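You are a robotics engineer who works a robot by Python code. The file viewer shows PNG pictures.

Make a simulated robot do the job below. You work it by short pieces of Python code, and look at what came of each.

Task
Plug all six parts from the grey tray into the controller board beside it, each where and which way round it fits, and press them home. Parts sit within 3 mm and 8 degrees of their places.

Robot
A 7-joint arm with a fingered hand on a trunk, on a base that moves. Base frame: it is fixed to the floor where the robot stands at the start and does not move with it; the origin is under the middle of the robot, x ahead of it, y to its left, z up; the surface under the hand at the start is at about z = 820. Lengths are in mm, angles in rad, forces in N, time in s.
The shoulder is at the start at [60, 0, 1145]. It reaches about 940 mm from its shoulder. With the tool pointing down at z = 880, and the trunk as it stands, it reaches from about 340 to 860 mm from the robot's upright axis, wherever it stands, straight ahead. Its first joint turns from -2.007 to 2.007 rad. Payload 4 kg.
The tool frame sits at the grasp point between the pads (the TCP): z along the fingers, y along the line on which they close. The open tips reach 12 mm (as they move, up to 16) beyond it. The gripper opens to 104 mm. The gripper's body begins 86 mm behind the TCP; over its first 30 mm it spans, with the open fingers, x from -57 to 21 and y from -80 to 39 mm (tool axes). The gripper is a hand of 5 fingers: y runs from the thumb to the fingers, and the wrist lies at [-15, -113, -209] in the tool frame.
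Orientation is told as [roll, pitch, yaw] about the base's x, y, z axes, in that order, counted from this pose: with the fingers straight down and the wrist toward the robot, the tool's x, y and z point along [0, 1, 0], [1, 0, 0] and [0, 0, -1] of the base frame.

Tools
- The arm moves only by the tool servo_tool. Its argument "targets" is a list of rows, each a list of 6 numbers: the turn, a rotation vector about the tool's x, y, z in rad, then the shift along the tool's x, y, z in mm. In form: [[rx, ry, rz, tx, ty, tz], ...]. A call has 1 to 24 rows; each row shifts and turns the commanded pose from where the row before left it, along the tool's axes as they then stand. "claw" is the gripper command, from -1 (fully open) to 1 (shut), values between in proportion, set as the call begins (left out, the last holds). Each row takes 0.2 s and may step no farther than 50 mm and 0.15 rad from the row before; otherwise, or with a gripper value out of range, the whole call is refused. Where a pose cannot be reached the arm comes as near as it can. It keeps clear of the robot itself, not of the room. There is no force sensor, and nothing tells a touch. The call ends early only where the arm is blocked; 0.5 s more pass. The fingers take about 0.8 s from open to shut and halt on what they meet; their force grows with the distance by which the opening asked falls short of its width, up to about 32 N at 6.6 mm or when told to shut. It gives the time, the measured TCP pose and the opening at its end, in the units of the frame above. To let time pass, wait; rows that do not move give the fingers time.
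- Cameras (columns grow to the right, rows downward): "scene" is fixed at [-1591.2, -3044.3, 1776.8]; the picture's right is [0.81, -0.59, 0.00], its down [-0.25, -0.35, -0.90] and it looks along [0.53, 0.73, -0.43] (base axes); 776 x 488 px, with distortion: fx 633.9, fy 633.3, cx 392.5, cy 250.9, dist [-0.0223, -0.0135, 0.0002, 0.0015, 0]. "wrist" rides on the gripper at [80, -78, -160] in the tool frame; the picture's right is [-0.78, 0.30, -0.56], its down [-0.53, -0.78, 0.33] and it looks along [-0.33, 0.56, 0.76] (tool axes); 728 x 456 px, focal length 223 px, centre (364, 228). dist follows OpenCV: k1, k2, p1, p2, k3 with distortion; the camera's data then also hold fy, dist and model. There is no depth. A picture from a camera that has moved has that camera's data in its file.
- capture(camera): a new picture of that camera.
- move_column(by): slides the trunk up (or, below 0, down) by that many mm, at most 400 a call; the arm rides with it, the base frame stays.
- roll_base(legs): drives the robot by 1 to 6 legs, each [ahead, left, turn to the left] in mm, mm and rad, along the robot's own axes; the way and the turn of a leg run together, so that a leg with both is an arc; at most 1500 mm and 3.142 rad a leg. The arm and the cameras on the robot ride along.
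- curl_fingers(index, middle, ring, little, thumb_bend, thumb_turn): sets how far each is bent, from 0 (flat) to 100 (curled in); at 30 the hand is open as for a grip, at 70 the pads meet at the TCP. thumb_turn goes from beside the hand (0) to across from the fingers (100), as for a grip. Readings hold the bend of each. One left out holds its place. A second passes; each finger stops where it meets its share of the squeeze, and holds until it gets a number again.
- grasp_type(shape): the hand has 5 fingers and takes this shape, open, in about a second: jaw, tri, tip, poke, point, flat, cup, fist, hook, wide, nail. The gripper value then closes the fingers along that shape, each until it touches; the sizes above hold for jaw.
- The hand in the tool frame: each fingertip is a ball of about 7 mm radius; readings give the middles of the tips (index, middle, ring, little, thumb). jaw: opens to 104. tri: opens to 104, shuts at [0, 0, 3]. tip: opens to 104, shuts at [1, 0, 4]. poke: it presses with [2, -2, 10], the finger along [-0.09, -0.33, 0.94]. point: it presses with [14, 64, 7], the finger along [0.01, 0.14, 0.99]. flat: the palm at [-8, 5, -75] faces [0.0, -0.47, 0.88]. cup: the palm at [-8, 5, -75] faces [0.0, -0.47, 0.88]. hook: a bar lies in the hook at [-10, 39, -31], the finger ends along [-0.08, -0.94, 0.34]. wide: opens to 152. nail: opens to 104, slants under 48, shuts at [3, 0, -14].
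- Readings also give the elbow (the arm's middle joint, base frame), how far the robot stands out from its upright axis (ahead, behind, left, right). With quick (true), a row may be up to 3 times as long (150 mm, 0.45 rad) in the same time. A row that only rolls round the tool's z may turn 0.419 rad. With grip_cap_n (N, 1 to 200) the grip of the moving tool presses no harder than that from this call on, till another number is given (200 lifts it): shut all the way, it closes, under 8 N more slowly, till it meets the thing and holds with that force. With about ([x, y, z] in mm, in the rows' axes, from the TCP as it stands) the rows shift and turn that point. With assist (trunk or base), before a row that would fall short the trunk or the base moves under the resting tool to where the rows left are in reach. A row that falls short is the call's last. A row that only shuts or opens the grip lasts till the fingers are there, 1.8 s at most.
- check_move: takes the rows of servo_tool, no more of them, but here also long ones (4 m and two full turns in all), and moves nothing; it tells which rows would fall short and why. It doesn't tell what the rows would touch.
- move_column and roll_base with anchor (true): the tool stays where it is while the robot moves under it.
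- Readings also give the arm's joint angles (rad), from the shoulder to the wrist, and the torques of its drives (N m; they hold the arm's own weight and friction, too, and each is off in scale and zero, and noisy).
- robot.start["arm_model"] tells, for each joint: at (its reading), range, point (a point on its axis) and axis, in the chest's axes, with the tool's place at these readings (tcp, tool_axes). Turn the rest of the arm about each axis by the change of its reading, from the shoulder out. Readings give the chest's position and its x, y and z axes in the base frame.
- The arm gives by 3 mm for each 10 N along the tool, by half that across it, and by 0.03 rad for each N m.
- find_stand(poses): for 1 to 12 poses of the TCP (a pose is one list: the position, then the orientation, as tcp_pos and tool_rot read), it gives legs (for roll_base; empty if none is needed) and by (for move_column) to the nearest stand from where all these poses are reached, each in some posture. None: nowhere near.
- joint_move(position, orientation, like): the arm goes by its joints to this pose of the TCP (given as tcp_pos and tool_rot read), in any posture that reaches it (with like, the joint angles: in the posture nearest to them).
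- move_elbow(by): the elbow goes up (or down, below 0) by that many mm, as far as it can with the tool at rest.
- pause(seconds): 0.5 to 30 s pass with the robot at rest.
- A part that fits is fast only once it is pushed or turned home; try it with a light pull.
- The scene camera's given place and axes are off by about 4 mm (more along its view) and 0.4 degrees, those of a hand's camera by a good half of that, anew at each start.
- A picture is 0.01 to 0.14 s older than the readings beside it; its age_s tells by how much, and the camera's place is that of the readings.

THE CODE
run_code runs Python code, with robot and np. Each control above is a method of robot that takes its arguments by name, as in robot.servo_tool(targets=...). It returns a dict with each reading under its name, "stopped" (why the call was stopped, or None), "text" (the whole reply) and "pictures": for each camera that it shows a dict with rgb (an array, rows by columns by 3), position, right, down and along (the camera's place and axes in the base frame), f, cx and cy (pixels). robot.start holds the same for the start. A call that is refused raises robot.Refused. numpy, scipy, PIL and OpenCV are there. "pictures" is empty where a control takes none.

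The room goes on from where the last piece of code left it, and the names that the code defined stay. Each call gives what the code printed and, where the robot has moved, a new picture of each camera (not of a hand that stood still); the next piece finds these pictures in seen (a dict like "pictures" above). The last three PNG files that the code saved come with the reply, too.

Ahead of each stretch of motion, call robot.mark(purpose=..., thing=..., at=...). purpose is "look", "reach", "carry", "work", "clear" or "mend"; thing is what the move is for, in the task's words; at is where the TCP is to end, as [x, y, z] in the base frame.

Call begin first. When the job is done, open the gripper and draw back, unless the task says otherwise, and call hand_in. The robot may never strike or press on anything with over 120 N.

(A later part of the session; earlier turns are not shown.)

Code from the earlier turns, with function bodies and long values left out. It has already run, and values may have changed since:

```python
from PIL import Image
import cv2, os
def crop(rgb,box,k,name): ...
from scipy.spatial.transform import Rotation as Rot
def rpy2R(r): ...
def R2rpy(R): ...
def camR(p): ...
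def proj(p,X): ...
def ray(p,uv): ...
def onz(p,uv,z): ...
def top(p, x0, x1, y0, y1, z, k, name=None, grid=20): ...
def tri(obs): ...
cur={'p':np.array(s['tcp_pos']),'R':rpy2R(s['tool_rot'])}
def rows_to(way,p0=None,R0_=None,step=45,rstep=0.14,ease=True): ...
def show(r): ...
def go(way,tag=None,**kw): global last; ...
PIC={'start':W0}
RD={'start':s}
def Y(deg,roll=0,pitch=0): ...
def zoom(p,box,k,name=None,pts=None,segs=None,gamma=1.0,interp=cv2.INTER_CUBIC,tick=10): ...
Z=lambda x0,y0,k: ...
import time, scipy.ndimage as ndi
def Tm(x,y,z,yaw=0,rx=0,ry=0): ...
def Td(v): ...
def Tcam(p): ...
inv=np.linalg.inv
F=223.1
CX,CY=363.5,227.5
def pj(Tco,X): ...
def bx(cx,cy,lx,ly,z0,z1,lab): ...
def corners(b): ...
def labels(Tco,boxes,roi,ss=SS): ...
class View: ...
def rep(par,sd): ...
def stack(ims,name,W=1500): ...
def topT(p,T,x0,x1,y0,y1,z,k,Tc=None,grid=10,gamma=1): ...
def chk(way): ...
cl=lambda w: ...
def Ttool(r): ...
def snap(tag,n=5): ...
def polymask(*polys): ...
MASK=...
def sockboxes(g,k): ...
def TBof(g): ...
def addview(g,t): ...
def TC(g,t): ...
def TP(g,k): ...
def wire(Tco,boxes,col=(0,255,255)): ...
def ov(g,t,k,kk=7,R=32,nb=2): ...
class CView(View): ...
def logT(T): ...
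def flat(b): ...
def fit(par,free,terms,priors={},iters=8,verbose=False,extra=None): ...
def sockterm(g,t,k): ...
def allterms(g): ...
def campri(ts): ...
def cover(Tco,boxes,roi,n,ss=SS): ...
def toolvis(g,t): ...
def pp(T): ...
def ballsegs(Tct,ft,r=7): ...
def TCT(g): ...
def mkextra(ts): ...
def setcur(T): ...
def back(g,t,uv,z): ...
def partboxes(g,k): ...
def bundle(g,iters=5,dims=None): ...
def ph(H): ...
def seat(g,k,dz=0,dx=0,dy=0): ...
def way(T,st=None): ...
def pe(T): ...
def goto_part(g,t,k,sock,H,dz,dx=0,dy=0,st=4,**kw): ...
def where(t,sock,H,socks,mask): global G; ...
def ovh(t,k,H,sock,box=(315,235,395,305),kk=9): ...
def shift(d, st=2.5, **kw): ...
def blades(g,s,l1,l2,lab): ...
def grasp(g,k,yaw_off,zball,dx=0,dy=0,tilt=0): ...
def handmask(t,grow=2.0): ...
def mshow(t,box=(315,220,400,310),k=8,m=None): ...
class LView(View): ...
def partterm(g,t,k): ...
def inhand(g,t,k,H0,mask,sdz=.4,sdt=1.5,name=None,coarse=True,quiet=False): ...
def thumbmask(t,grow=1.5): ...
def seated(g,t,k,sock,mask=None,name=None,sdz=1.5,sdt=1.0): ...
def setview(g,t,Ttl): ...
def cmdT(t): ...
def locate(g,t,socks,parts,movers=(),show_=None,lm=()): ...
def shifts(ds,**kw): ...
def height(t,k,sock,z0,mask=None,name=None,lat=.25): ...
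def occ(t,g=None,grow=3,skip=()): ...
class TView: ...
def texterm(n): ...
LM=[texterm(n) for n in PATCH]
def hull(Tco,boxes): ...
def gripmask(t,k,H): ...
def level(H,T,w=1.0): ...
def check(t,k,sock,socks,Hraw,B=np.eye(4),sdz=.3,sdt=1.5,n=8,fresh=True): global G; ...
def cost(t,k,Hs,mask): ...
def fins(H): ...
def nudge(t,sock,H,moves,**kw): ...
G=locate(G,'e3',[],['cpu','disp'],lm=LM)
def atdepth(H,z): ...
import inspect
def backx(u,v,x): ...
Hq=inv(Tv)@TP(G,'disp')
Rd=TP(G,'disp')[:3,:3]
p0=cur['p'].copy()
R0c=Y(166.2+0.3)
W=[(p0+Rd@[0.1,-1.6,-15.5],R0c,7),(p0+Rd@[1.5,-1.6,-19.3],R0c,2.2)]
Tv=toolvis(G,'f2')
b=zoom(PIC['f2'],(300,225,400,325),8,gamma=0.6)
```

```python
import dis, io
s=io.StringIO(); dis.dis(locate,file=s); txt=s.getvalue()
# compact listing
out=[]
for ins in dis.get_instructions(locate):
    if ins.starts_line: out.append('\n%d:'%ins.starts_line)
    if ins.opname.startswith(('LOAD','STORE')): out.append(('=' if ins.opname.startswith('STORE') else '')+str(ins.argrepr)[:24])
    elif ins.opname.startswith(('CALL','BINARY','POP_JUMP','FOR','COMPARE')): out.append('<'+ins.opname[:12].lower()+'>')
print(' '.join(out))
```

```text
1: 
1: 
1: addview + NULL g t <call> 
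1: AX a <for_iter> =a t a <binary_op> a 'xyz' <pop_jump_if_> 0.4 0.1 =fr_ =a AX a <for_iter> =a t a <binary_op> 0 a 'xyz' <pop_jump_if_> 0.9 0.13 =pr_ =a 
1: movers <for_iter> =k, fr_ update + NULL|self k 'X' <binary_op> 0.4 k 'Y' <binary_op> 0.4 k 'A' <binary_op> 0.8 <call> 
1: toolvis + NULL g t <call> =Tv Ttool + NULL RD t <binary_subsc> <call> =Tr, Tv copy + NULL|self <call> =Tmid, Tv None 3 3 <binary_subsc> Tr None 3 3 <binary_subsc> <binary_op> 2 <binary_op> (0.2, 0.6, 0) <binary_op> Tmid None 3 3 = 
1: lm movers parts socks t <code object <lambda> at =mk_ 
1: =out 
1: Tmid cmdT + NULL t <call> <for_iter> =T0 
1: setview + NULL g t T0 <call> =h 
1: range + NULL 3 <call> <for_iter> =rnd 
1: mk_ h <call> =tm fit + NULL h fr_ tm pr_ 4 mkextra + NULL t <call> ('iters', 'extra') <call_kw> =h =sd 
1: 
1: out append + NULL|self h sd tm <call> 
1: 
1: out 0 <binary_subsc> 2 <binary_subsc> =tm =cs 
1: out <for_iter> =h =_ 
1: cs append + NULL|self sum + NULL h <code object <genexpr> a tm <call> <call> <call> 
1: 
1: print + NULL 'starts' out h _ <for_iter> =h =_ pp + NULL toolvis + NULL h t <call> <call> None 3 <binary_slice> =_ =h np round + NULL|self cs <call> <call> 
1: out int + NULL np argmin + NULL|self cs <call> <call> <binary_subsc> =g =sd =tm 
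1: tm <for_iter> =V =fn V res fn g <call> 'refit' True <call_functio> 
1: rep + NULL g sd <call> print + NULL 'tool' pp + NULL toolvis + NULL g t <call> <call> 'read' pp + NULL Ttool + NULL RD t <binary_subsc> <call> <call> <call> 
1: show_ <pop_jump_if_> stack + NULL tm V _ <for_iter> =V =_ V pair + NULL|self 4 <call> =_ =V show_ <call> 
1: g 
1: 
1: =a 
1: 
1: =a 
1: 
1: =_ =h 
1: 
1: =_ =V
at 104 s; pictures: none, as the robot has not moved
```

```python
G=locate(G,'f1',[],['disp']); G=locate(G,'f2',[],['disp'])
print(np.round(inv(TP(G,'disp'))@toolvis(G,'f2'),2))
r=robot.servo_tool(targets=[[0,0,0,0,0,0]],claw=1,grip_cap_n=8); last=r
print(r['clock'],r['fingertips'],r['gripper_width'],r['tcp_pos'],r['bend'])
snap('f3',8); addview(G,'f3')
b=zoom(PIC['f3'],(300,225,400,325),8,gamma=0.6); Image.fromarray(b).save('b.png')
```

```text
starts [array([547.78,  81.88, 861.99]), array([547.78,  81.88, 861.99])] [386. 386.]
f1x 0.09±0.34, f1y -0.53±0.36, f1z 0.43±0.49, f1a -0.05±0.08, f1b 0.06±0.08, f1c 0.00±0.08
tool [547.78  81.88 861.99  -0.04   0.14 165.89] read [548.8   82.4  862.4    0.     0.11 165.87]
starts [array([547.74,  83.97, 841.4 ]), array([547.71,  83.98, 841.42])] [407. 408.]
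f2x 0.76±0.33, f2y -1.13±0.35, f2z -1.00±0.52, f2a -0.09±0.08, f2b 0.04±0.08, f2c 0.00±0.09
tool [547.74  83.97 841.4    0.03   0.26 166.34] read [545.6   84.3  841.8    0.06   0.17 166.33]
[[-0.    1.   -0.    1.45]
 [ 1.    0.    0.    0.14]
 [ 0.   -0.   -1.   10.81]
 [ 0.    0.    0.    1.  ]]
105.1 [[9.1, 17.9, 4.0], [-8.1, 17.3, 4.1], [-24.4, -7.0, -57.7], [-35.5, -7.8, -63.6], [0.3, -19.4, 3.5]] 18.9 [546.4, 84.3, 842.7] [62.0, 62.0, 97.0, 97.0, 63.0, 100.0]
at 105 s; pictures: scene, wrist, b.png
```

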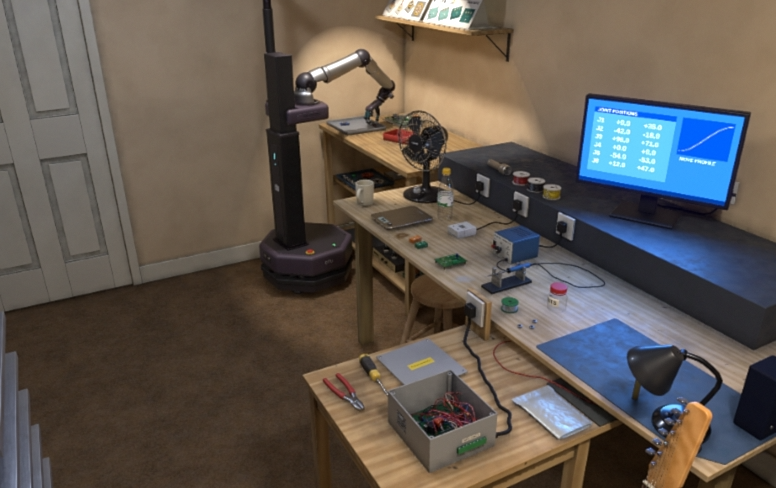

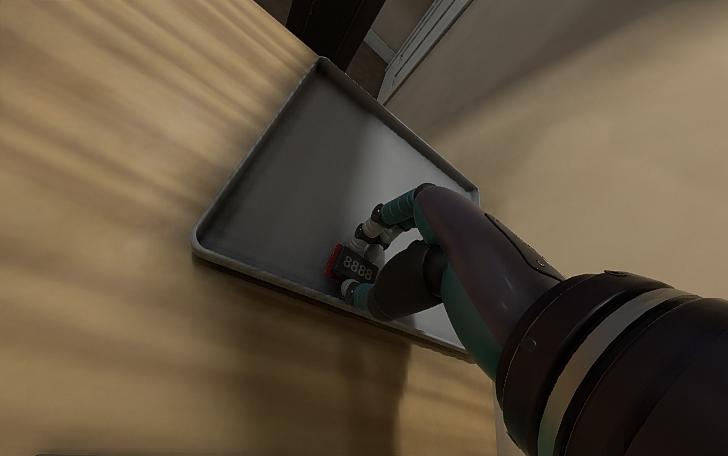

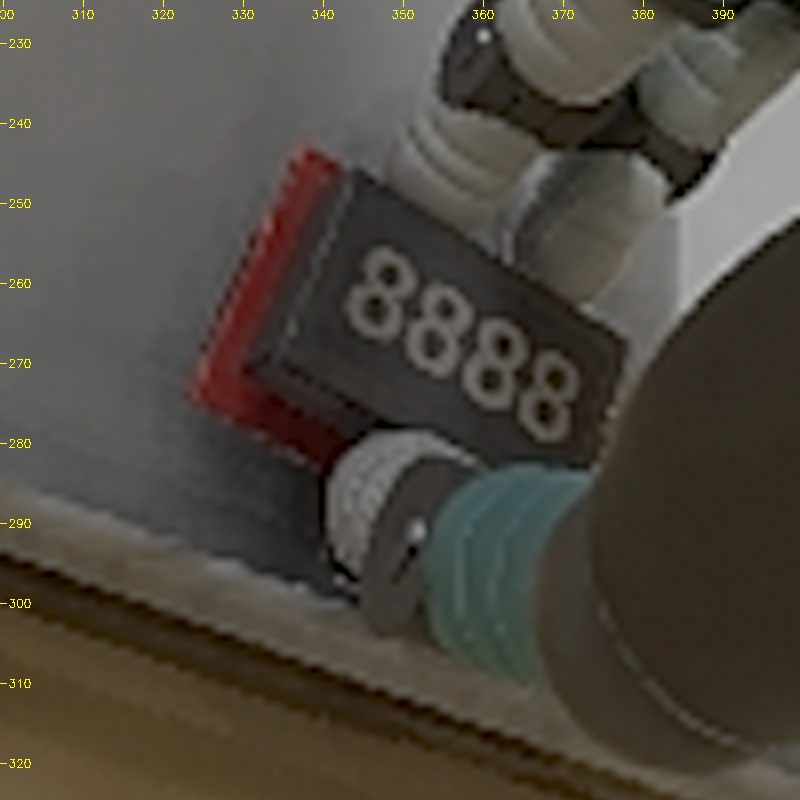

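```python
def flow(t0,t1,pts,h=14):
    A=cv2.cvtColor(PIC[t0]['rgb'],cv2.COLOR_RGB2GRAY); B=cv2.cvtColor(PIC[t1]['rgb'],cv2.COLOR_RGB2GRAY)
    A=np.clip(A*(B.mean()/A.mean()),0,255).astype(np.uint8)
    p,st,er=cv2.calcOpticalFlowPyrLK(A,B,np.float32(pts).reshape(-1,1,2),None,winSize=(2*h+1,2*h+1),maxLevel=1)
    return p.reshape(-1,2)-np.float32(pts)
pts=[(197,250),(322,62),(474,192),(468,356),(285,42),(378,100),(352,266)]
print(np.round(flow('f2','f3',pts),2))
H0=inv(toolvis(G,'f2'))@TP(G,'disp')
m=gripmask('f3','disp',H0)
for sdz in (3.0,):
    Hf=inhand(G,'f3','disp',H0,m,sdz=sdz,sdt=1.0,name='a.png'); ph('free',Hf) if False else print(np.round(Hf,2))
H2=inhand(G,'f2','disp',H0,gripmask('f2','disp',H0),sdz=3.0,sdt=1.0); print(np.round(H2,2))
```

```text
[[ 0.41 -0.14]
 [-0.19  0.47]
 [-0.43  0.12]
 [-0.2  -0.31]
 [ 0.01  0.58]
 [-0.36  0.33]
 [-0.54 -0.4 ]]
hx 0.33±0.46, hy 0.14±0.36, hz -1.01±0.84, ha 0.33±0.64, hb 0.40±0.75, hc -0.14±0.42
[[-0.    1.   -0.01 -0.  ]
 [ 1.    0.    0.   -1.06]
 [ 0.   -0.01 -1.   11.82]
 [ 0.    0.    0.    1.  ]]
hx 0.54±0.55, hy -0.30±0.40, hz -0.87±1.02, ha 0.30±0.71, hb 0.12±0.74, hc 0.22±0.49
[[ 0.    1.   -0.   -0.44]
 [ 1.   -0.   -0.   -0.85]
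 [-0.   -0.   -1.   11.68]
 [ 0.    0.    0.    1.  ]]
at 105 s; pictures: a.png
```

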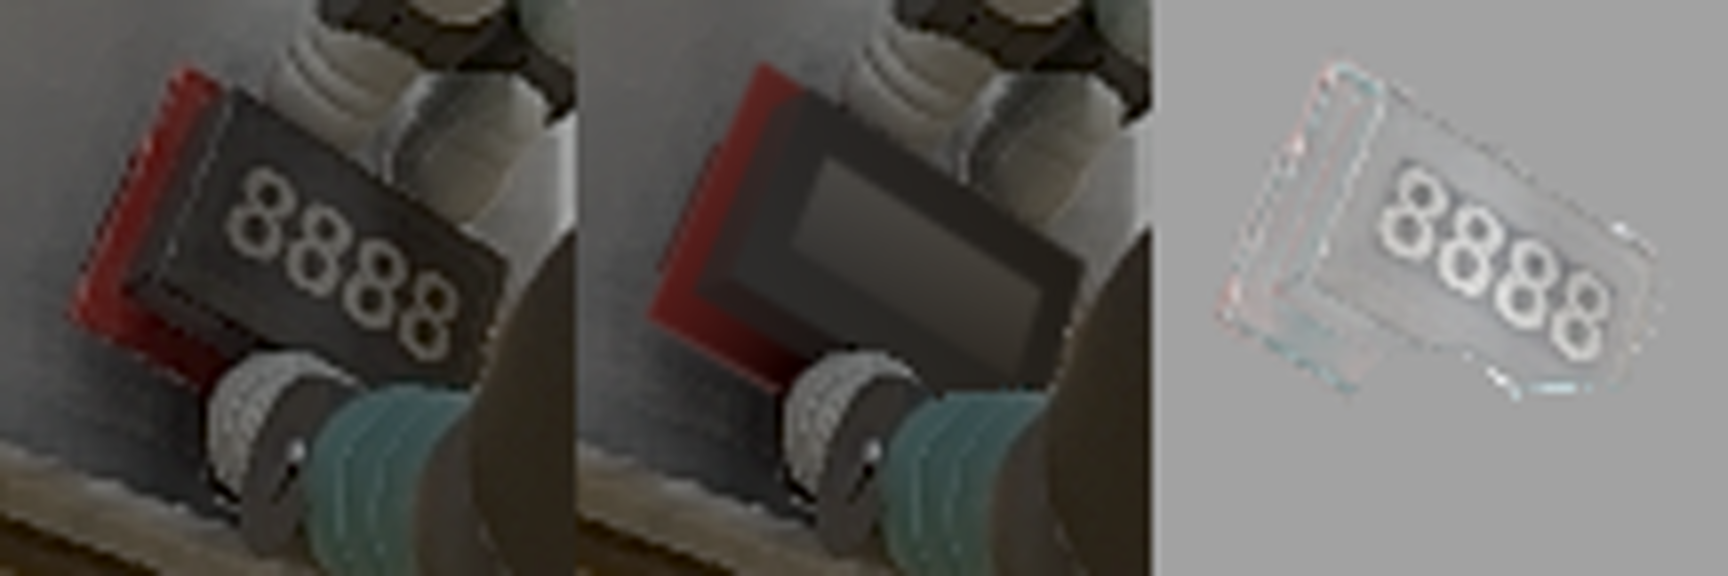

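```python
from scipy.optimize import least_squares
def rect(t,Tpc,xs,ys,z,order=3):
    X,Yy=np.meshgrid(xs,ys,indexing='ij')
    Pm=np.stack([X,Yy,np.full_like(X,z)],-1)@Tpc[:3,:3].T+Tpc[:3,3]
    u=364+223*Pm[...,0]/Pm[...,2]; v=228+223*Pm[...,1]/Pm[...,2]
    return u,v
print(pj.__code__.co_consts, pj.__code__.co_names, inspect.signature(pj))
print({k:v for k,v in PIC['f3'].items() if k!='rgb'})
```

```text
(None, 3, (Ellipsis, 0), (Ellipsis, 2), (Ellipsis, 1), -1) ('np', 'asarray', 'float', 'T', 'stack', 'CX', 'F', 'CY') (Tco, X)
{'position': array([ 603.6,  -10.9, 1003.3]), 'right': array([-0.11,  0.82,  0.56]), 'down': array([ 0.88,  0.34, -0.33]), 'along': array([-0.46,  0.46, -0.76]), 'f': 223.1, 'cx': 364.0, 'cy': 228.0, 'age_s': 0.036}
at 105 s; pictures: none, as the robot has not moved
```

```python
print(CX,CY,F)
def gray(t): return PIC[t]['rgb'].astype(float)@[0.3,0.59,0.11]
def sample(t,Tpc,xs,ys,z,g=None):
    X,Yy=np.meshgrid(xs,ys,indexing='ij')
    uv=pj(Tpc,np.stack([X,Yy,np.full_like(X,z)],-1))
    g=gray(t) if g is None else g
    return ndi.map_coordinates(g,[uv[...,1],uv[...,0]],order=3,mode='nearest')
xs=np.arange(-9,9.01,.25); ys=np.arange(-18.5,18.51,.25)
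views=[t for t in ['e1','e2','e3','e4','e5','e6','e7','e8','e9','e10','f1','f2']]
RS={}
for t in views:
    a=sample(t,inv(TC(G,t))@TP(G,'disp'),xs,ys,10.4)
    a=(a-np.percentile(a,30))/(np.percentile(a,98)-np.percentile(a,30)); RS[t]=a
    w=np.clip(a-0.25,0,None); X,Yy=np.meshgrid(xs,ys,indexing='ij')
    mx=(w*X).sum()/w.sum(); my=(w*Yy).sum()/w.sum(); sl=(w*(X-mx)*(Yy-my)).sum()/(w*(Yy-my)**2).sum()
    print(t,round(mx,2),round(my,2),'slope deg',round(np.degrees(sl),2))
im=np.vstack([np.hstack([RS[t] for t in views[i:i+4]]) for i in (0,4,8)])
Image.fromarray(cv2.resize(np.clip(im*200+40,0,255).astype(np.uint8),None,fx=2.4,fy=2.4)).save('a.png')
```

```text
363.5 227.5 223.1
e1 -0.11 -1.94 slope deg -0.11
e2 0.03 -0.94 slope deg -0.15
e3 -0.03 -1.35 slope deg 0.2
e4 -0.63 0.91 slope deg -0.03
e5 -0.57 0.9 slope deg -0.02
e6 -0.52 0.86 slope deg -0.01
e7 -0.6 0.96 slope deg -0.04
e8 -0.63 0.98 slope deg 0.02
e9 -0.62 0.98 slope deg -0.08
e10 -0.59 1.23 slope deg -0.43
f1 -2.81 -2.23 slope deg 16.0
f2 0.14 1.01 slope deg 4.93
at 105 s; pictures: a.png
```

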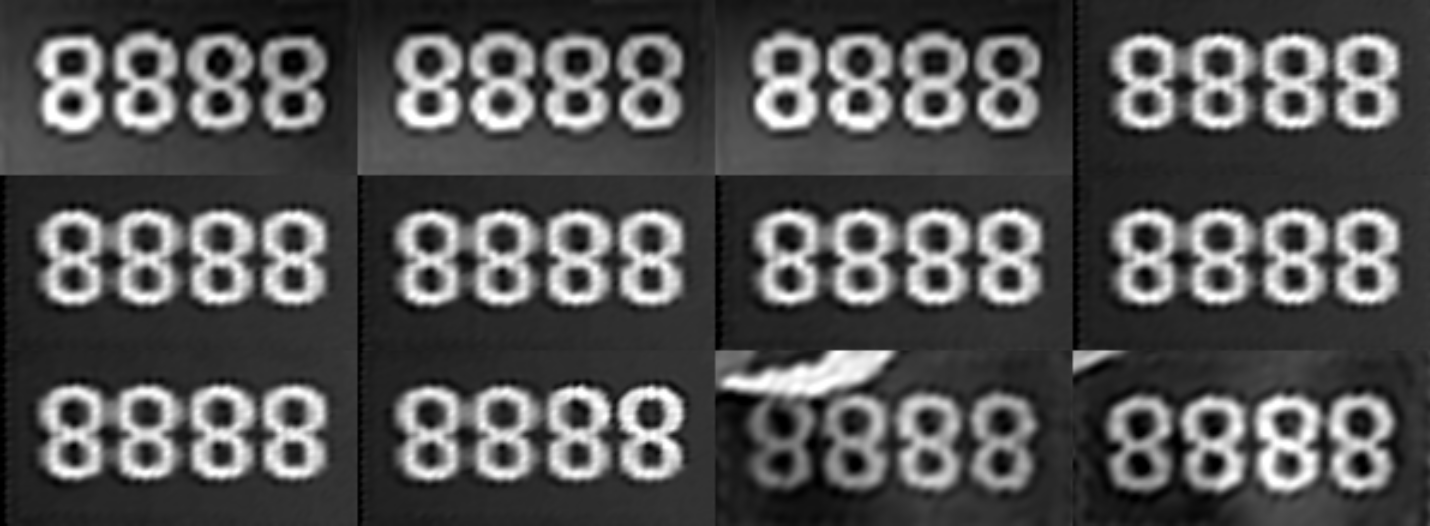

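```python
xs2=np.arange(-7,7.01,.25); ys2=np.arange(-17,17.01,.25)
# template: mean of the sharp views, centred on itself
Tpl=np.mean([RS[t] for t in ['e4','e5','e6','e7','e8','e9']],0)
X,Yy=np.meshgrid(xs,ys,indexing='ij'); w=(Tpl>0.45)
cx0=(X[w].min()+X[w].max())/2; cy0=(Yy[w].min()+Yy[w].max())/2; print(cx0,cy0,X[w].min(),X[w].max(),Yy[w].min(),Yy[w].max())
def tpl(x,y): return ndi.map_coordinates(Tpl,[(x-xs[0])/.25,(y-ys[0])/.25],order=3,mode='nearest')
X2,Y2=np.meshgrid(xs2,ys2,indexing='ij')
# refine y centre by mirror symmetry
best=min((np.sum((tpl(X2+cx0,Y2+c)-tpl(X2+cx0,-Y2+c))**2),c) for c in np.arange(cy0-.5,cy0+.5,.02)); cy0=best[1]; print('cy0',cy0)
TXT=0.5*(tpl(X2+cx0,Y2+cy0)+tpl(X2+cx0,-Y2+cy0))
def textfit(t,Tpc,z=10.4,mask=None,scale=False,TXT_=None):
    T_=TXT if TXT_ is None else TXT_
    g=gray(t); 
    def f(p,ret=False):
        c,s=np.cos(np.radians(p[2])),np.sin(np.radians(p[2])); k=1+(p[3] if scale else 0)
        Pm=np.stack([p[0]+k*(c*X2-s*Y2),p[1]+k*(s*X2+c*Y2),np.full_like(X2,z)],-1)
        uv=pj(Tpc,Pm); a=ndi.map_coordinates(g,[uv[...,1],uv[...,0]],order=3,mode='nearest')
        ok=np.ones(a.shape,bool) if mask is None else okm
        Tb=ndi.gaussian_filter(T_,1.5); Tb2=ndi.gaussian_filter(T_,4)
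        A=np.stack([np.ones_like(X2),X2,Y2,Y2**2,Tb,Tb*Y2,Tb*X2,Tb*Y2**2,Tb2],-1)[ok]
        co=np.linalg.lstsq(A,a[ok],rcond=None)[0]
        return (a[ok]-A@co)
    if mask is not None:
        uv=pj(Tpc,np.stack([X2,Y2,np.full_like(X2,z)],-1)); okm=ndi.map_coordinates(mask.astype(float),[uv[...,1],uv[...,0]],order=1)<0.1
    s=least_squares(f,np.zeros(4 if scale else 3)+1e-3,x_scale=[1,1,1,.02][:4 if scale else 3],diff_step=None)
    return s.x,np.sqrt(np.mean(s.fun**2))
for t in ['e1','e2','e3','e4','e7','e9','f1','f2','f3']:
    Hh=inv(toolvis(G,t))@TP(G,'disp') if t!='f3' else atdepth(Hf,11.8)
    m=handmask(t) if t[0]=='e' else gripmask(t,'disp',Hh)
    Hb=inhand(G,t,'disp',Hh,m,sdz=.05,sdt=.05,quiet=True,coarse=False)
    Tpc=TCT(G)@Hb
    cam=inv(Tpc)[:3,3]
    print(t,'cam',np.round(cam),'box shift',np.round((inv(Hh)@Hb)[:3,3],2),'text',*[np.round(v,3) for v in textfit(t,Tpc,mask=thumbmask(t),scale=True)])
```

```text
-0.5 0.5 -5.25 4.25 -14.25 15.25
cy0 0.5
e1 cam [104. -15. 191.] box shift [-0.09  0.11  0.  ] text [-0.42  0.28 -0.09  0.  ] 4.747
e2 cam [104. -12. 171.] box shift [0.   0.03 0.01] text [-0.56  0.33 -0.48  0.01] 4.7
e3 cam [102. -12. 172.] box shift [-0.09  0.08  0.01] text [-0.49  0.25 -0.13  0.01] 5.1
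e4 cam [-113.   70.  196.] box shift [-1.    0.56 -0.  ] text [ 0.47 -0.07 -0.12 -0.  ] 3.905
e7 cam [-129.   71.  196.] box shift [-1.05  0.59 -0.  ] text [ 0.54 -0.06 -0.11 -0.  ] 3.779
e9 cam [-116.   69.  191.] box shift [-1.02  0.6  -0.  ] text [ 0.49 -0.07 -0.06 -0.  ] 3.944
f1 cam [-77.  81. 190.] box shift [-0.01 -0.03 -0.  ] text [ 0.43 -0.17  0.07  0.01] 4.313
f2 cam [-76.  79. 169.] box shift [ 0.14 -0.02 -0.  ] text [ 0.46 -0.08  0.15  0.  ] 4.147
f3 cam [-78.  79. 169.] box shift [-0.05  0.01 -0.  ] text [ 0.57 -0.15 -0.08  0.  ] 3.725
at 105 s; pictures: none, as the robot has not moved
```

```python
ZREF=11.8
Hraw=inhand(G,'f3','disp',atdepth(Hf,ZREF),gripmask('f3','disp',Hf),sdz=.05,sdt=.6,quiet=True,coarse=False)
def rotm(rx=0,ry=0,rz=0):
    T=np.eye(4); T[:3,:3]=Rot.from_rotvec(np.radians([rx,ry,rz])).as_matrix(); return T
Tpart=seat(G,'disp',11.5,0.9,0)@rotm(0,-3,0)
Tt=Tpart@inv(Hraw); print(np.round(Tt,2))
p0=cur['p'].copy(); R0c=cur['R'].copy()
Tup=Tt.copy(); Tup[2,3]+=22; Tup[:3,3]+=[-6,1,0]
W=[(p0+[-3,0,22],R0c,10),(p0+[14,-2,48],Y(148),25),(np.array([680,66,905.]),Y(66),30),(np.array([775,53,901.]),Y(6),25),(Tup[:3,3],Y(-7.4)@np.eye(3) if False else Tt[:3,:3],18),(Tt[:3,3],Tt[:3,:3],9)]
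rr=rows_to(W,rstep=.148)[0]; print(len(rr))
Wc=rows_to(W,step=400,rstep=.5,ease=False)[0]; 
Wl=[(w[0],w[1]) + (400,) for w in W]
rl=rows_to(Wl,step=400,rstep=.3,ease=False)[0]; print(len(rl))
print(robot.check_move(targets=[list(map(float,r)) for r in rl])['text'])
```

```text
[[  0.12   0.99   0.06 804.45]
 [  0.99  -0.12  -0.01  49.74]
 [ -0.01   0.06  -1.   868.82]
 [  0.     0.     0.     1.  ]]
29
14
every row is in reach
fingertips at the last pose, as now bent (base frame): [[824.0, 53.0, 864.0], [821.0, 37.0, 864.0], [792.0, 24.0, 925.0], [789.0, 13.0, 931.0], [787.0, 49.0, 862.0]]
at 105 s; pictures: scene, wrist
```

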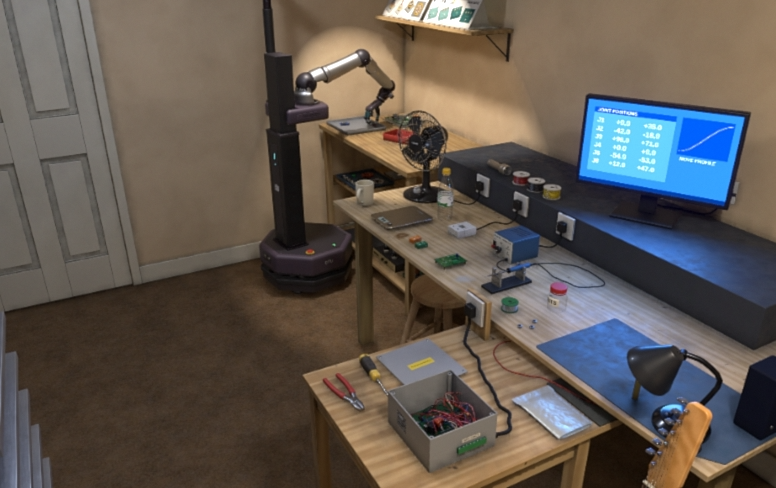

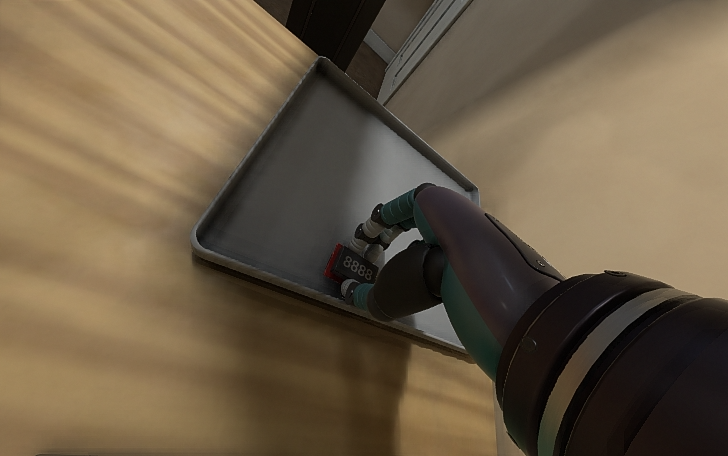

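```python
robot.mark(purpose='carry',thing='display',at=[float(v) for v in Tt[:3,3]])
go(W[:2],rstep=.148)
print(last['gripper_width'],last['fingertips'])
snap('f4',3)
if last['gripper_width']>15:
    print(len(rows_to(W[2:],rstep=.148)[0]))
    go(W[2:],rstep=.148)
    Hraw,e=check('f5','disp','disp',['cpu'],Hraw,sdz=.05)
    print(RD['f5']['fingertips'])
```

```text
{'stopped': None, 'clock': 106.8, 'tcp_pos': [562.0, 80.7, 889.5], 'tool_rot': [-0.002, 0.003, 2.582], 'gripper_width': 19.1, 'fingertips': [[7.5, 16.2, 4.0], [-9.3, 16.9, 4.3], [-25.2, -4.2, -66.0], [-36.9, -4.7, -70.7], [0.2, -18.6, 3.3]], 'bend': [63.0, 62.0, 100.0, 100.0, 63.0, 100.0], 'joint angles': [0.192, 1.18, 0.51, 1.051, -0.068, 1.487, -2.414], 'elbow': [376.2, -66.3, 1278.1], 'chest position': [3.9, -0.5, 1145.6]}
err [ 1.74 -3.01 -1.3 ] [ 0.1  -3.6  -1.08]
19.1 [[7.5, 16.2, 4.0], [-9.3, 16.9, 4.3], [-25.2, -4.2, -66.0], [-36.9, -4.7, -70.7], [0.2, -18.6, 3.3]]
23
{'stopped': None, 'clock': 111.9, 'tcp_pos': [804.7, 46.8, 867.0], 'tool_rot': [-0.012, -0.058, -0.127], 'gripper_width': 18.2, 'fingertips': [[9.4, 16.4, 4.0], [-7.8, 17.3, 3.5], [-25.2, -4.2, -66.0], [-36.9, -4.7, -70.7], [0.2, -18.6, 3.3]], 'bend': [63.0, 62.0, 100.0, 100.0, 63.0, 100.0], 'joint angles': [-0.291, 1.26, -0.475, 0.949, 0.559, 0.33, -0.054], 'elbow': [378.5, 96.7, 1252.0], 'chest position': [2.3, 0.8, 1143.9]}
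err [ 0.25 -2.94 -1.82] [-4.14 -0.58 -3.45]
starts [array([805.87,  48.38, 867.99]), array([805.87,  48.38, 867.99])] [6682. 6690.]
f5x -0.33±0.08, f5y -0.66±0.06, f5z 0.89±0.04, f5a 0.10±0.02, f5b -0.10±0.02, f5c 0.14±0.01
tool [805.87  48.38 867.99  -0.6   -3.24  -7.16] read [804.7   46.8  867.    -0.69  -3.32  -7.28]
hx 0.03±0.14, hy 0.11±0.14, hz -0.00±0.03, ha 0.47±0.64, hb 0.64±0.77, hc 0.14±0.41
in hand [ 0.54 -1.44 11.8   1.44  1.65  1.07]
PART IN SOCKET FRAME [ 2.18 -0.68 10.65  0.78 -1.57  1.3 ] tips [ 2.36 -0.58  3.93]
[[9.4, 16.4, 4.0], [-7.8, 17.3, 3.5], [-25.2, -4.2, -66.0], [-36.9, -4.7, -70.7], [0.2, -18.6, 3.3]]
at 112 s; pictures: scene, wrist, b.png, a.png
```

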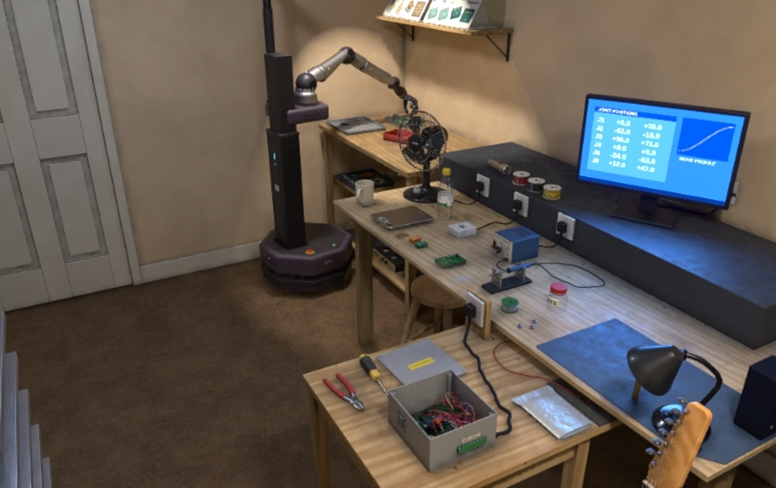

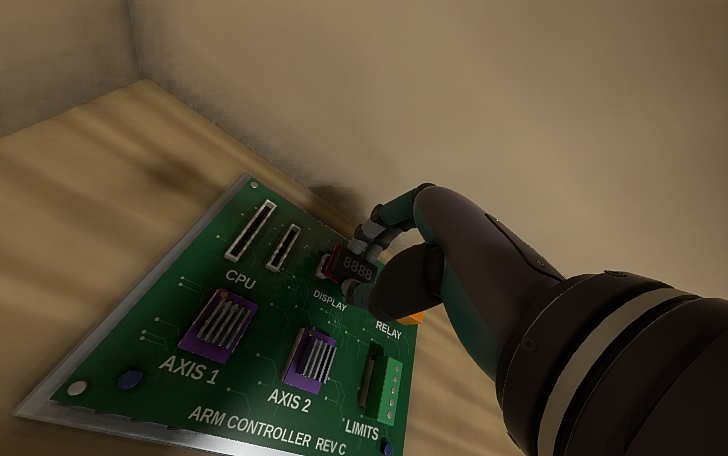

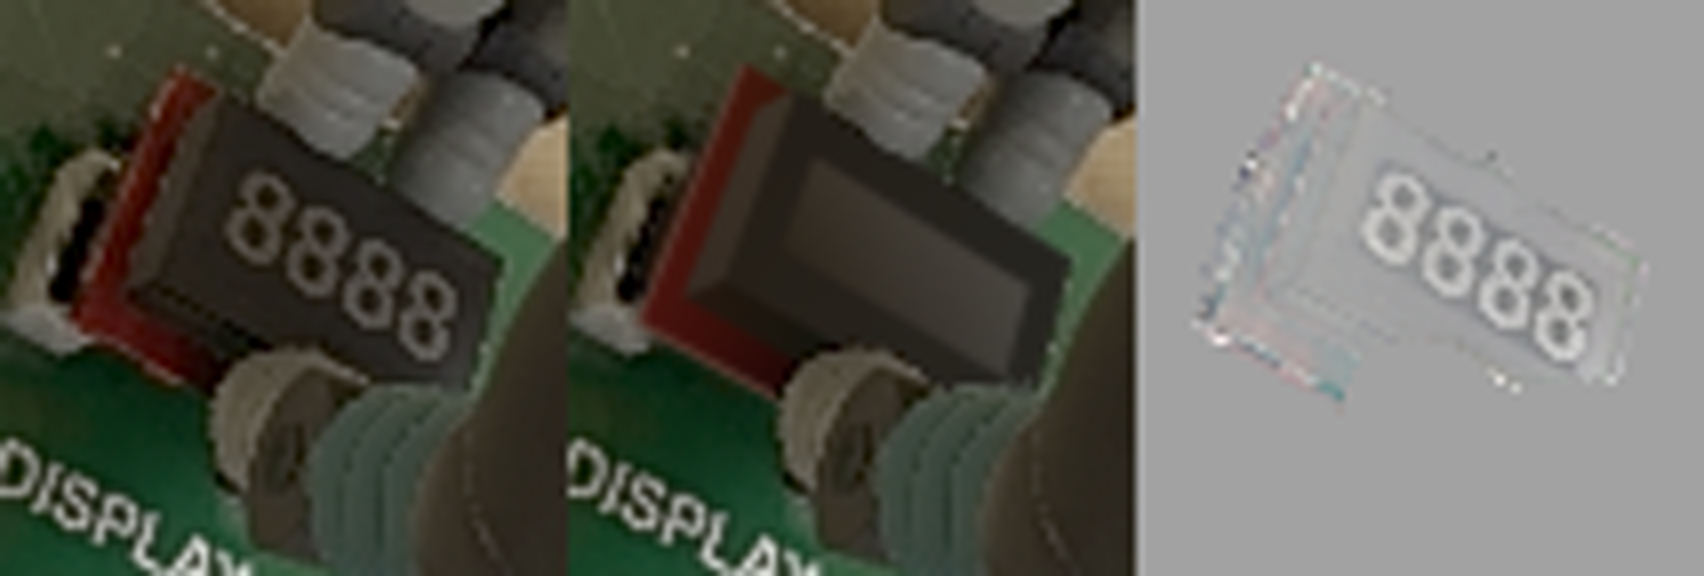

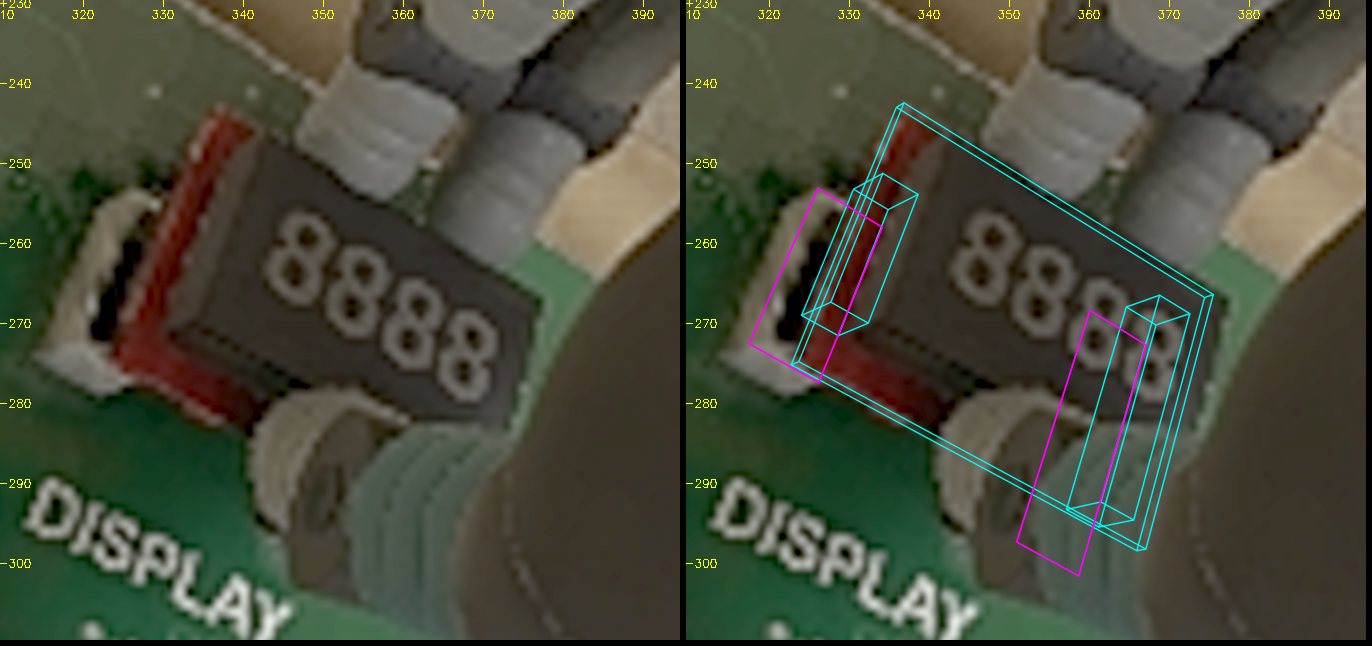

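```python
H3=inhand(G,'f3','disp',atdepth(Hf,ZREF),gripmask('f3','disp',Hf),sdz=.05,sdt=.6,quiet=True,coarse=False)
addview(G,'f4')
for t in ['f3','f4','f5']:
    print(t,'text rel H3',*[np.round(v,3) for v in textfit(t,TCT(G)@H3,z=11.2,mask=thumbmask(t),scale=True)])
print('f5 rel Hraw',*[np.round(v,3) for v in textfit('f5',TCT(G)@Hraw,z=11.2,mask=thumbmask('f5'),scale=True)])
Gt=locate(G,'f5',['cpu'],[],show_='a.png',lm=LM)
for k,s in [('drv1','ax2'),('drv2','ax1'),('term','lim')]:
    print(k,height('f5',k,s,1.0,mask=handmask('f5')))
Image.fromarray(zoom(PIC['f5'],(150,170,430,440),4,gamma=0.7,tick=20)).save('b.png')
```

```text
f3 text rel H3 [ 0.17  0.27 -0.04  0.  ] 3.729
f4 text rel H3 [ 0.25 -0.17 -0.59 -0.01] 6.647
f5 text rel H3 [-0.06  0.42  0.98 -0.01] 3.012
f5 rel Hraw [-0.03  0.09  0.07 -0.  ] 2.933
starts [array([805.87,  48.38, 867.99]), array([805.87,  48.38, 867.99])] [6682. 6690.]
f5x -0.33±0.08, f5y -0.66±0.06, f5z 0.89±0.04, f5a 0.10±0.02, f5b -0.10±0.02, f5c 0.14±0.01
tool [805.87  48.38 867.99  -0.6   -3.24  -7.16] read [804.7   46.8  867.    -0.69  -3.32  -7.28]
f5 height hx 0.00±0.04, hy 0.10±0.07, hz -0.50±0.17, ha -0.16±0.17, hb 0.18±0.26, hc -0.79±0.16
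drv1 -0.4984482564470749
f5 height hx -0.08±0.04, hy 0.19±0.05, hz 1.24±0.39, ha -0.60±0.19, hb -0.04±0.36, hc -1.10±0.17
drv2 1.2418091505402429
f5 height hx -0.21±0.06, hy -0.00±0.08, hz -0.45±0.12, ha 0.37±0.23, hb -1.40±0.27, hc 1.04±0.27
term -0.4522359118772108
at 112 s; pictures: a.png, b.png
```

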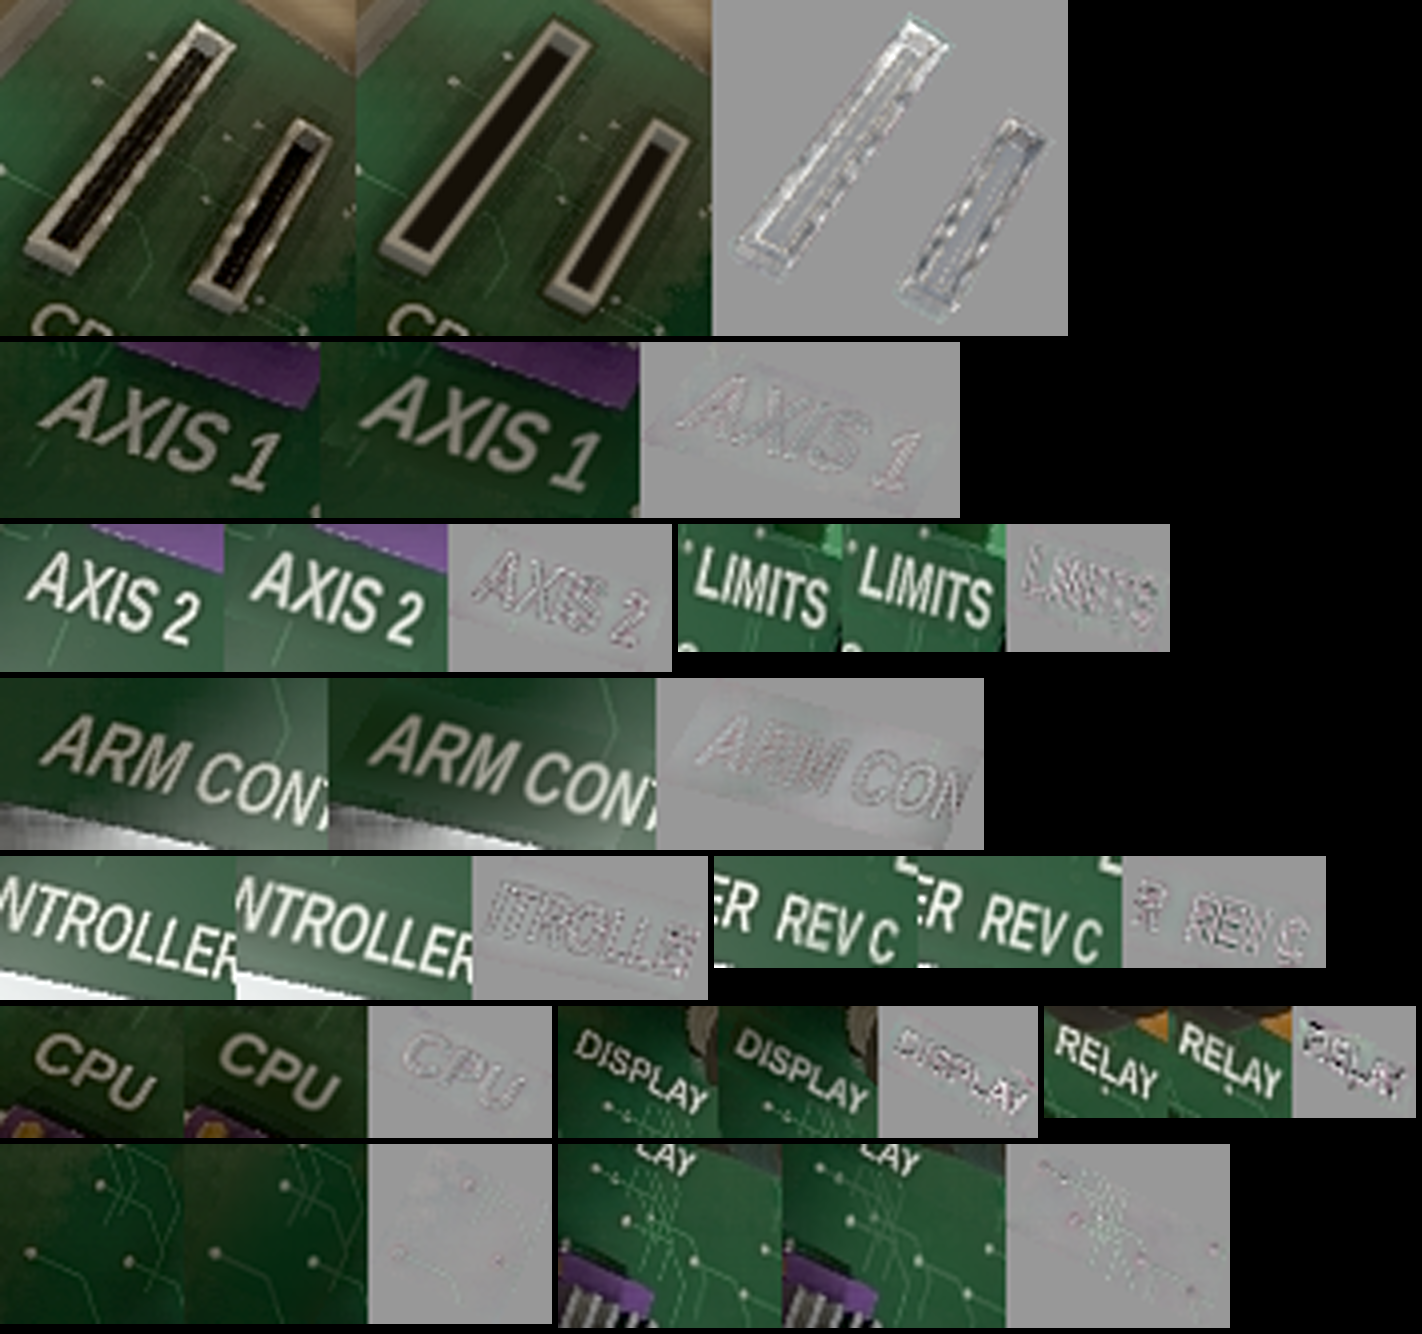

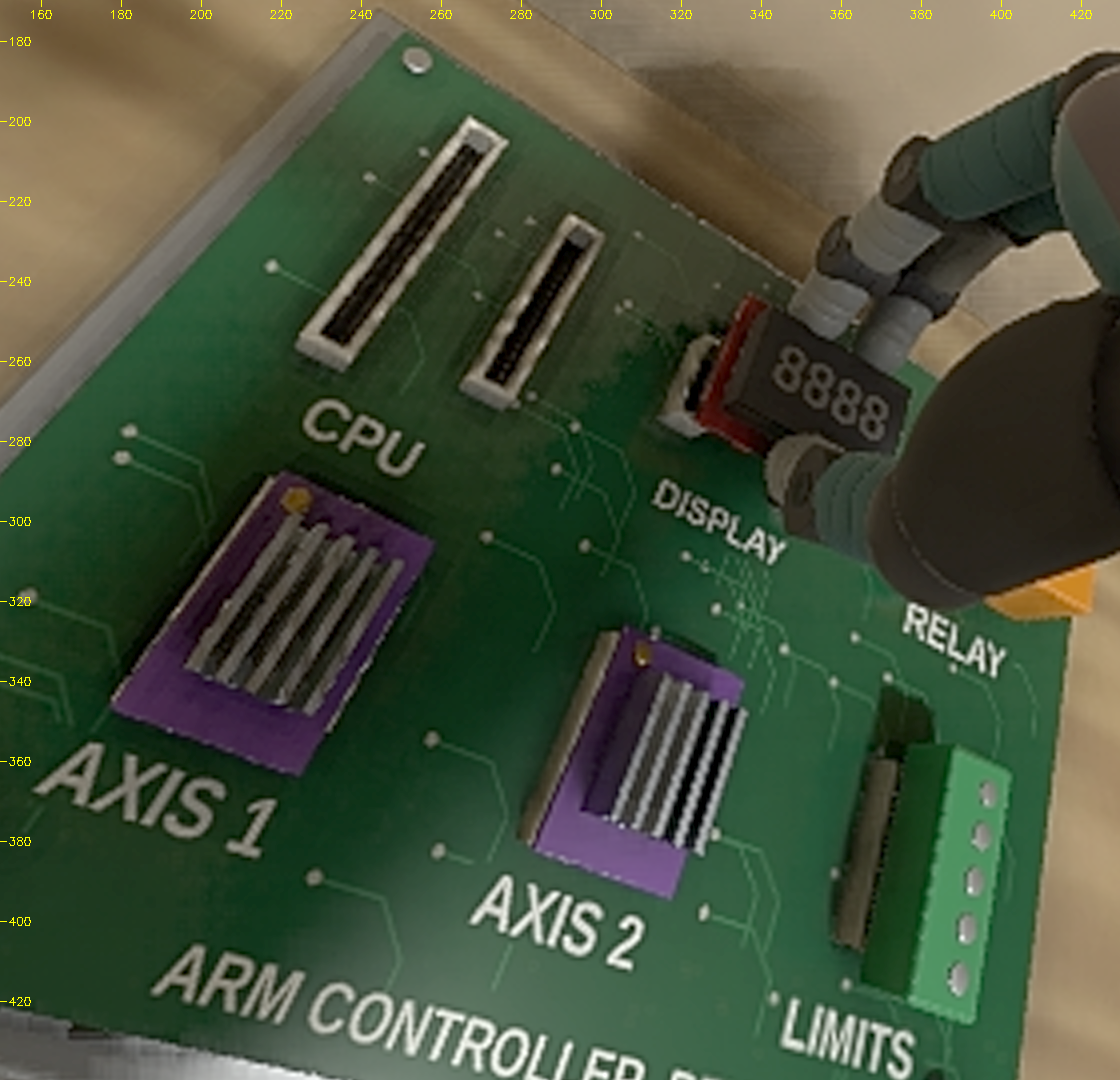

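```python
def freefit(t,k,H,n=4,sdt=1.5):
    for i in range(n): H=inhand(G,t,k,H,gripmask(t,k,H),sdz=.05,sdt=sdt,quiet=True,coarse=False)
    return H
def rel(A,B):
    D=inv(A)@B; return np.round(np.r_[D[:3,3],np.degrees(Rot.from_matrix(D[:3,:3]).as_rotvec())],2)
for t,z in [('f1',None),('f2',11.1),('f3',11.8)]:
    Tv=toolvis(G,t) if t!='f3' else Ttool(RD[t])
    Hl=inv(Tv)@TP(G,'disp')
    if z: Hl=atdepth(Hl,z)
    Hk=inhand(G,t,'disp',Hl,gripmask(t,'disp',Hl),sdz=.05,sdt=.02,quiet=True,coarse=False)
    Hk=inhand(G,t,'disp',Hk,gripmask(t,'disp',Hl),sdz=.05,sdt=.02,quiet=True,coarse=False)
    Hb=freefit(t,'disp',Hk)
    print(t,'free vs flat',rel(Hk,Hb),'text',np.round(textfit(t,TCT(G)@Hk,z=11.2,mask=thumbmask(t))[0],2))
    if t=='f3': H3k=Hk
for t in ['f4','f5']:
    Hb=freefit(t,'disp',H3k); print(t,'free vs f3 flat',rel(H3k,Hb),'text',np.round(textfit(t,TCT(G)@Hb,z=11.2,mask=thumbmask(t))[0],2))
```

```text
f1 free vs flat [0.01 0.06 0.   0.97 0.07 0.34] text [0.09 0.19 0.07]
f2 free vs flat [-0.1   0.08 -0.    0.95  0.8   0.09] text [0.07 0.27 0.11]
f3 free vs flat [-0.11  0.07  0.    1.02  1.18  0.22] text [ 0.21  0.19 -0.15]
f4 free vs f3 flat [-0.12 -0.48 -0.01  0.65  1.95 -0.39] text [ 0.04  0.36 -0.07]
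f5 free vs f3 flat [-0.46  0.44 -0.    1.25  4.49  1.45] text [-0.43  0.14 -0.06]
at 112 s; pictures: none, as the robot has not moved
```

```python
def bytext(t,H,ref=(0.1,0.22,0.0)):
    for i in range(2):
        p=textfit(t,TCT(G)@H,z=11.2,mask=thumbmask(t))[0]
        H=H@Tm(p[0]-ref[0],p[1]-ref[1],0,p[2]-ref[2])
    return H
def redness(t):
    a=PIC[t]['rgb'].astype(float); return a[...,0]-a[...,1]
def edges(t,H):
    Tpc=TCT(G)@H; R_=redness(t); out=[]
    yy=np.arange(15,28,.1); xx=np.arange(-10,10,.25)
    pr=sample(t,Tpc,xx,yy,1.2,R_).mean(0)
    xx2=np.arange(-21,-7,.1); yy2=np.arange(11,19,.25)
    pr2=sample(t,Tpc,xx2,yy2,1.2,R_).mean(1)
    for s,p in ((yy,pr),(xx2,pr2)):
        i=np.argmax(p); lo=np.median(p[:12]); hi=np.median(p[-12:])
        a=np.interp((p[i]+lo)/2,np.maximum.accumulate(p[:i+1]),s[:i+1]); b=np.interp((p[i]+hi)/2,np.maximum.accumulate(p[i:][::-1]),s[i:][::-1])
        out+=[a,b]
    return np.round(out,2)
for t in ['f2','f3','f4','f5']:
    Hh=bytext(t,H3k if t!='f2' else atdepth(H3k,11.1)); print(t,rel(H3k,Hh),'y inner/outer, x outer/inner',edges(t,Hh))
```

```text
f2 [-0.06 -0.22  0.7  -0.    0.    0.5 ] y inner/outer, x outer/inner [ 19.25  23.38 -16.   -11.17]
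f3 [ 0.11 -0.03  0.   -0.    0.   -0.15] y inner/outer, x outer/inner [ 19.32  23.49 -16.21 -11.37]
f4 [ 0.19 -0.46  0.    0.    0.   -0.71] y inner/outer, x outer/inner [ 19.17  23.37 -16.29 -11.24]
f5 [-0.11  0.14  0.    0.    0.    0.85] y inner/outer, x outer/inner [ 19.78  23.66 -16.66 -11.65]
at 112 s; pictures: none, as the robot has not moved
```

```python
Hd=bytext('f5',H3k@rotm(0.8,1.6,0))
def check2(t,Hd,sock='disp',socks=('cpu',),k='disp',fresh=True):
    global G
    if fresh: snap(t,8)
    addview(G,t)
    m=handmask(t)|occ(t)|ndi.binary_dilation(hull(TCT(G)@Hd,partboxes(G,k)),iterations=3)
    MASK[t]=m
    G=locate(G,t,list(socks),[],lm=LM)
    Hd=bytext(t,Hd)
    E=inv(seat(G,sock))@toolvis(G,t)@Hd
    tips=(E@[0,0,-7,1])[:3]
    print('rel f3',rel(H3k,Hd),'edges',edges(t,Hd))
    print('PART',rel(np.eye(4),E),'tips',np.round(tips,2),'J2',RD[t]['joint torques'],'vis-cmd',np.round(TBof(G)[:3,:3].T@(toolvis(G,t)[:3,3]-cur['p']),2))
    return Hd,E
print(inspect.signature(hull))
Hd,E=check2('f5',Hd,fresh=False)
nudge('f5','disp',Hd,[(-1.7,0.9,-1.2,0,-1.5,-1.1),(0,0,-1.1,0,0,0)])
Hd,E=check2('f6',Hd)
Image.fromarray(zoom(PIC['f6'],(305,230,390,310),10,gamma=0.6)).save('a.png')
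```

```text
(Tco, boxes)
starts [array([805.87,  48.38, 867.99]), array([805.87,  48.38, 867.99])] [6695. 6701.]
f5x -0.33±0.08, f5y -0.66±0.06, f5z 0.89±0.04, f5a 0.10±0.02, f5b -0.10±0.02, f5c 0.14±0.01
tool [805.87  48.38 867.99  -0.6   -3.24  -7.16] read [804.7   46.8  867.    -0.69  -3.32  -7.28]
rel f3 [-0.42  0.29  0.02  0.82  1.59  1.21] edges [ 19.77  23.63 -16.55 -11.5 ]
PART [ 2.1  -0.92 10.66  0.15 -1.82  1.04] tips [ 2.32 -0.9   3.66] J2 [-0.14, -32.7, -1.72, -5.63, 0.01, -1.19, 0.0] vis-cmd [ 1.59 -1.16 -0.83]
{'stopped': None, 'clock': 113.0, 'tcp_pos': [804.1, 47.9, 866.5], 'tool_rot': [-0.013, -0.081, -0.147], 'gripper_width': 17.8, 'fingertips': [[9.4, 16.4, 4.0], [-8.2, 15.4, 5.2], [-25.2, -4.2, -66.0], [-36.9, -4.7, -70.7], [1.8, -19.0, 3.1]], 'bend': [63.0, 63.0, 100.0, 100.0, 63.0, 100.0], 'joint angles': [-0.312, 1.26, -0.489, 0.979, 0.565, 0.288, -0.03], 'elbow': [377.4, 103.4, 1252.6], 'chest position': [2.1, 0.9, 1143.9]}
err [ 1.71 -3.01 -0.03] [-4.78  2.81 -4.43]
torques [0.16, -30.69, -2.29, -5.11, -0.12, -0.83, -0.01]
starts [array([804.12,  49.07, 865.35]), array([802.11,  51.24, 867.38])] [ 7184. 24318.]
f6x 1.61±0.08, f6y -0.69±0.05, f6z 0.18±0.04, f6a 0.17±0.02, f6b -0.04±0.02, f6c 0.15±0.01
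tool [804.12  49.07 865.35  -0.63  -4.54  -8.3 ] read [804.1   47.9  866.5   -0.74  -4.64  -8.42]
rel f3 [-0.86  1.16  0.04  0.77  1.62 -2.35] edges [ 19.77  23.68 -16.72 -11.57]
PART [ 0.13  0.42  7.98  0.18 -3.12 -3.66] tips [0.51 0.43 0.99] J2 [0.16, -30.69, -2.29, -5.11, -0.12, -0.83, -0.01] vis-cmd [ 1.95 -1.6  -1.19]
at 113 s; pictures: scene, wrist, a.png
```

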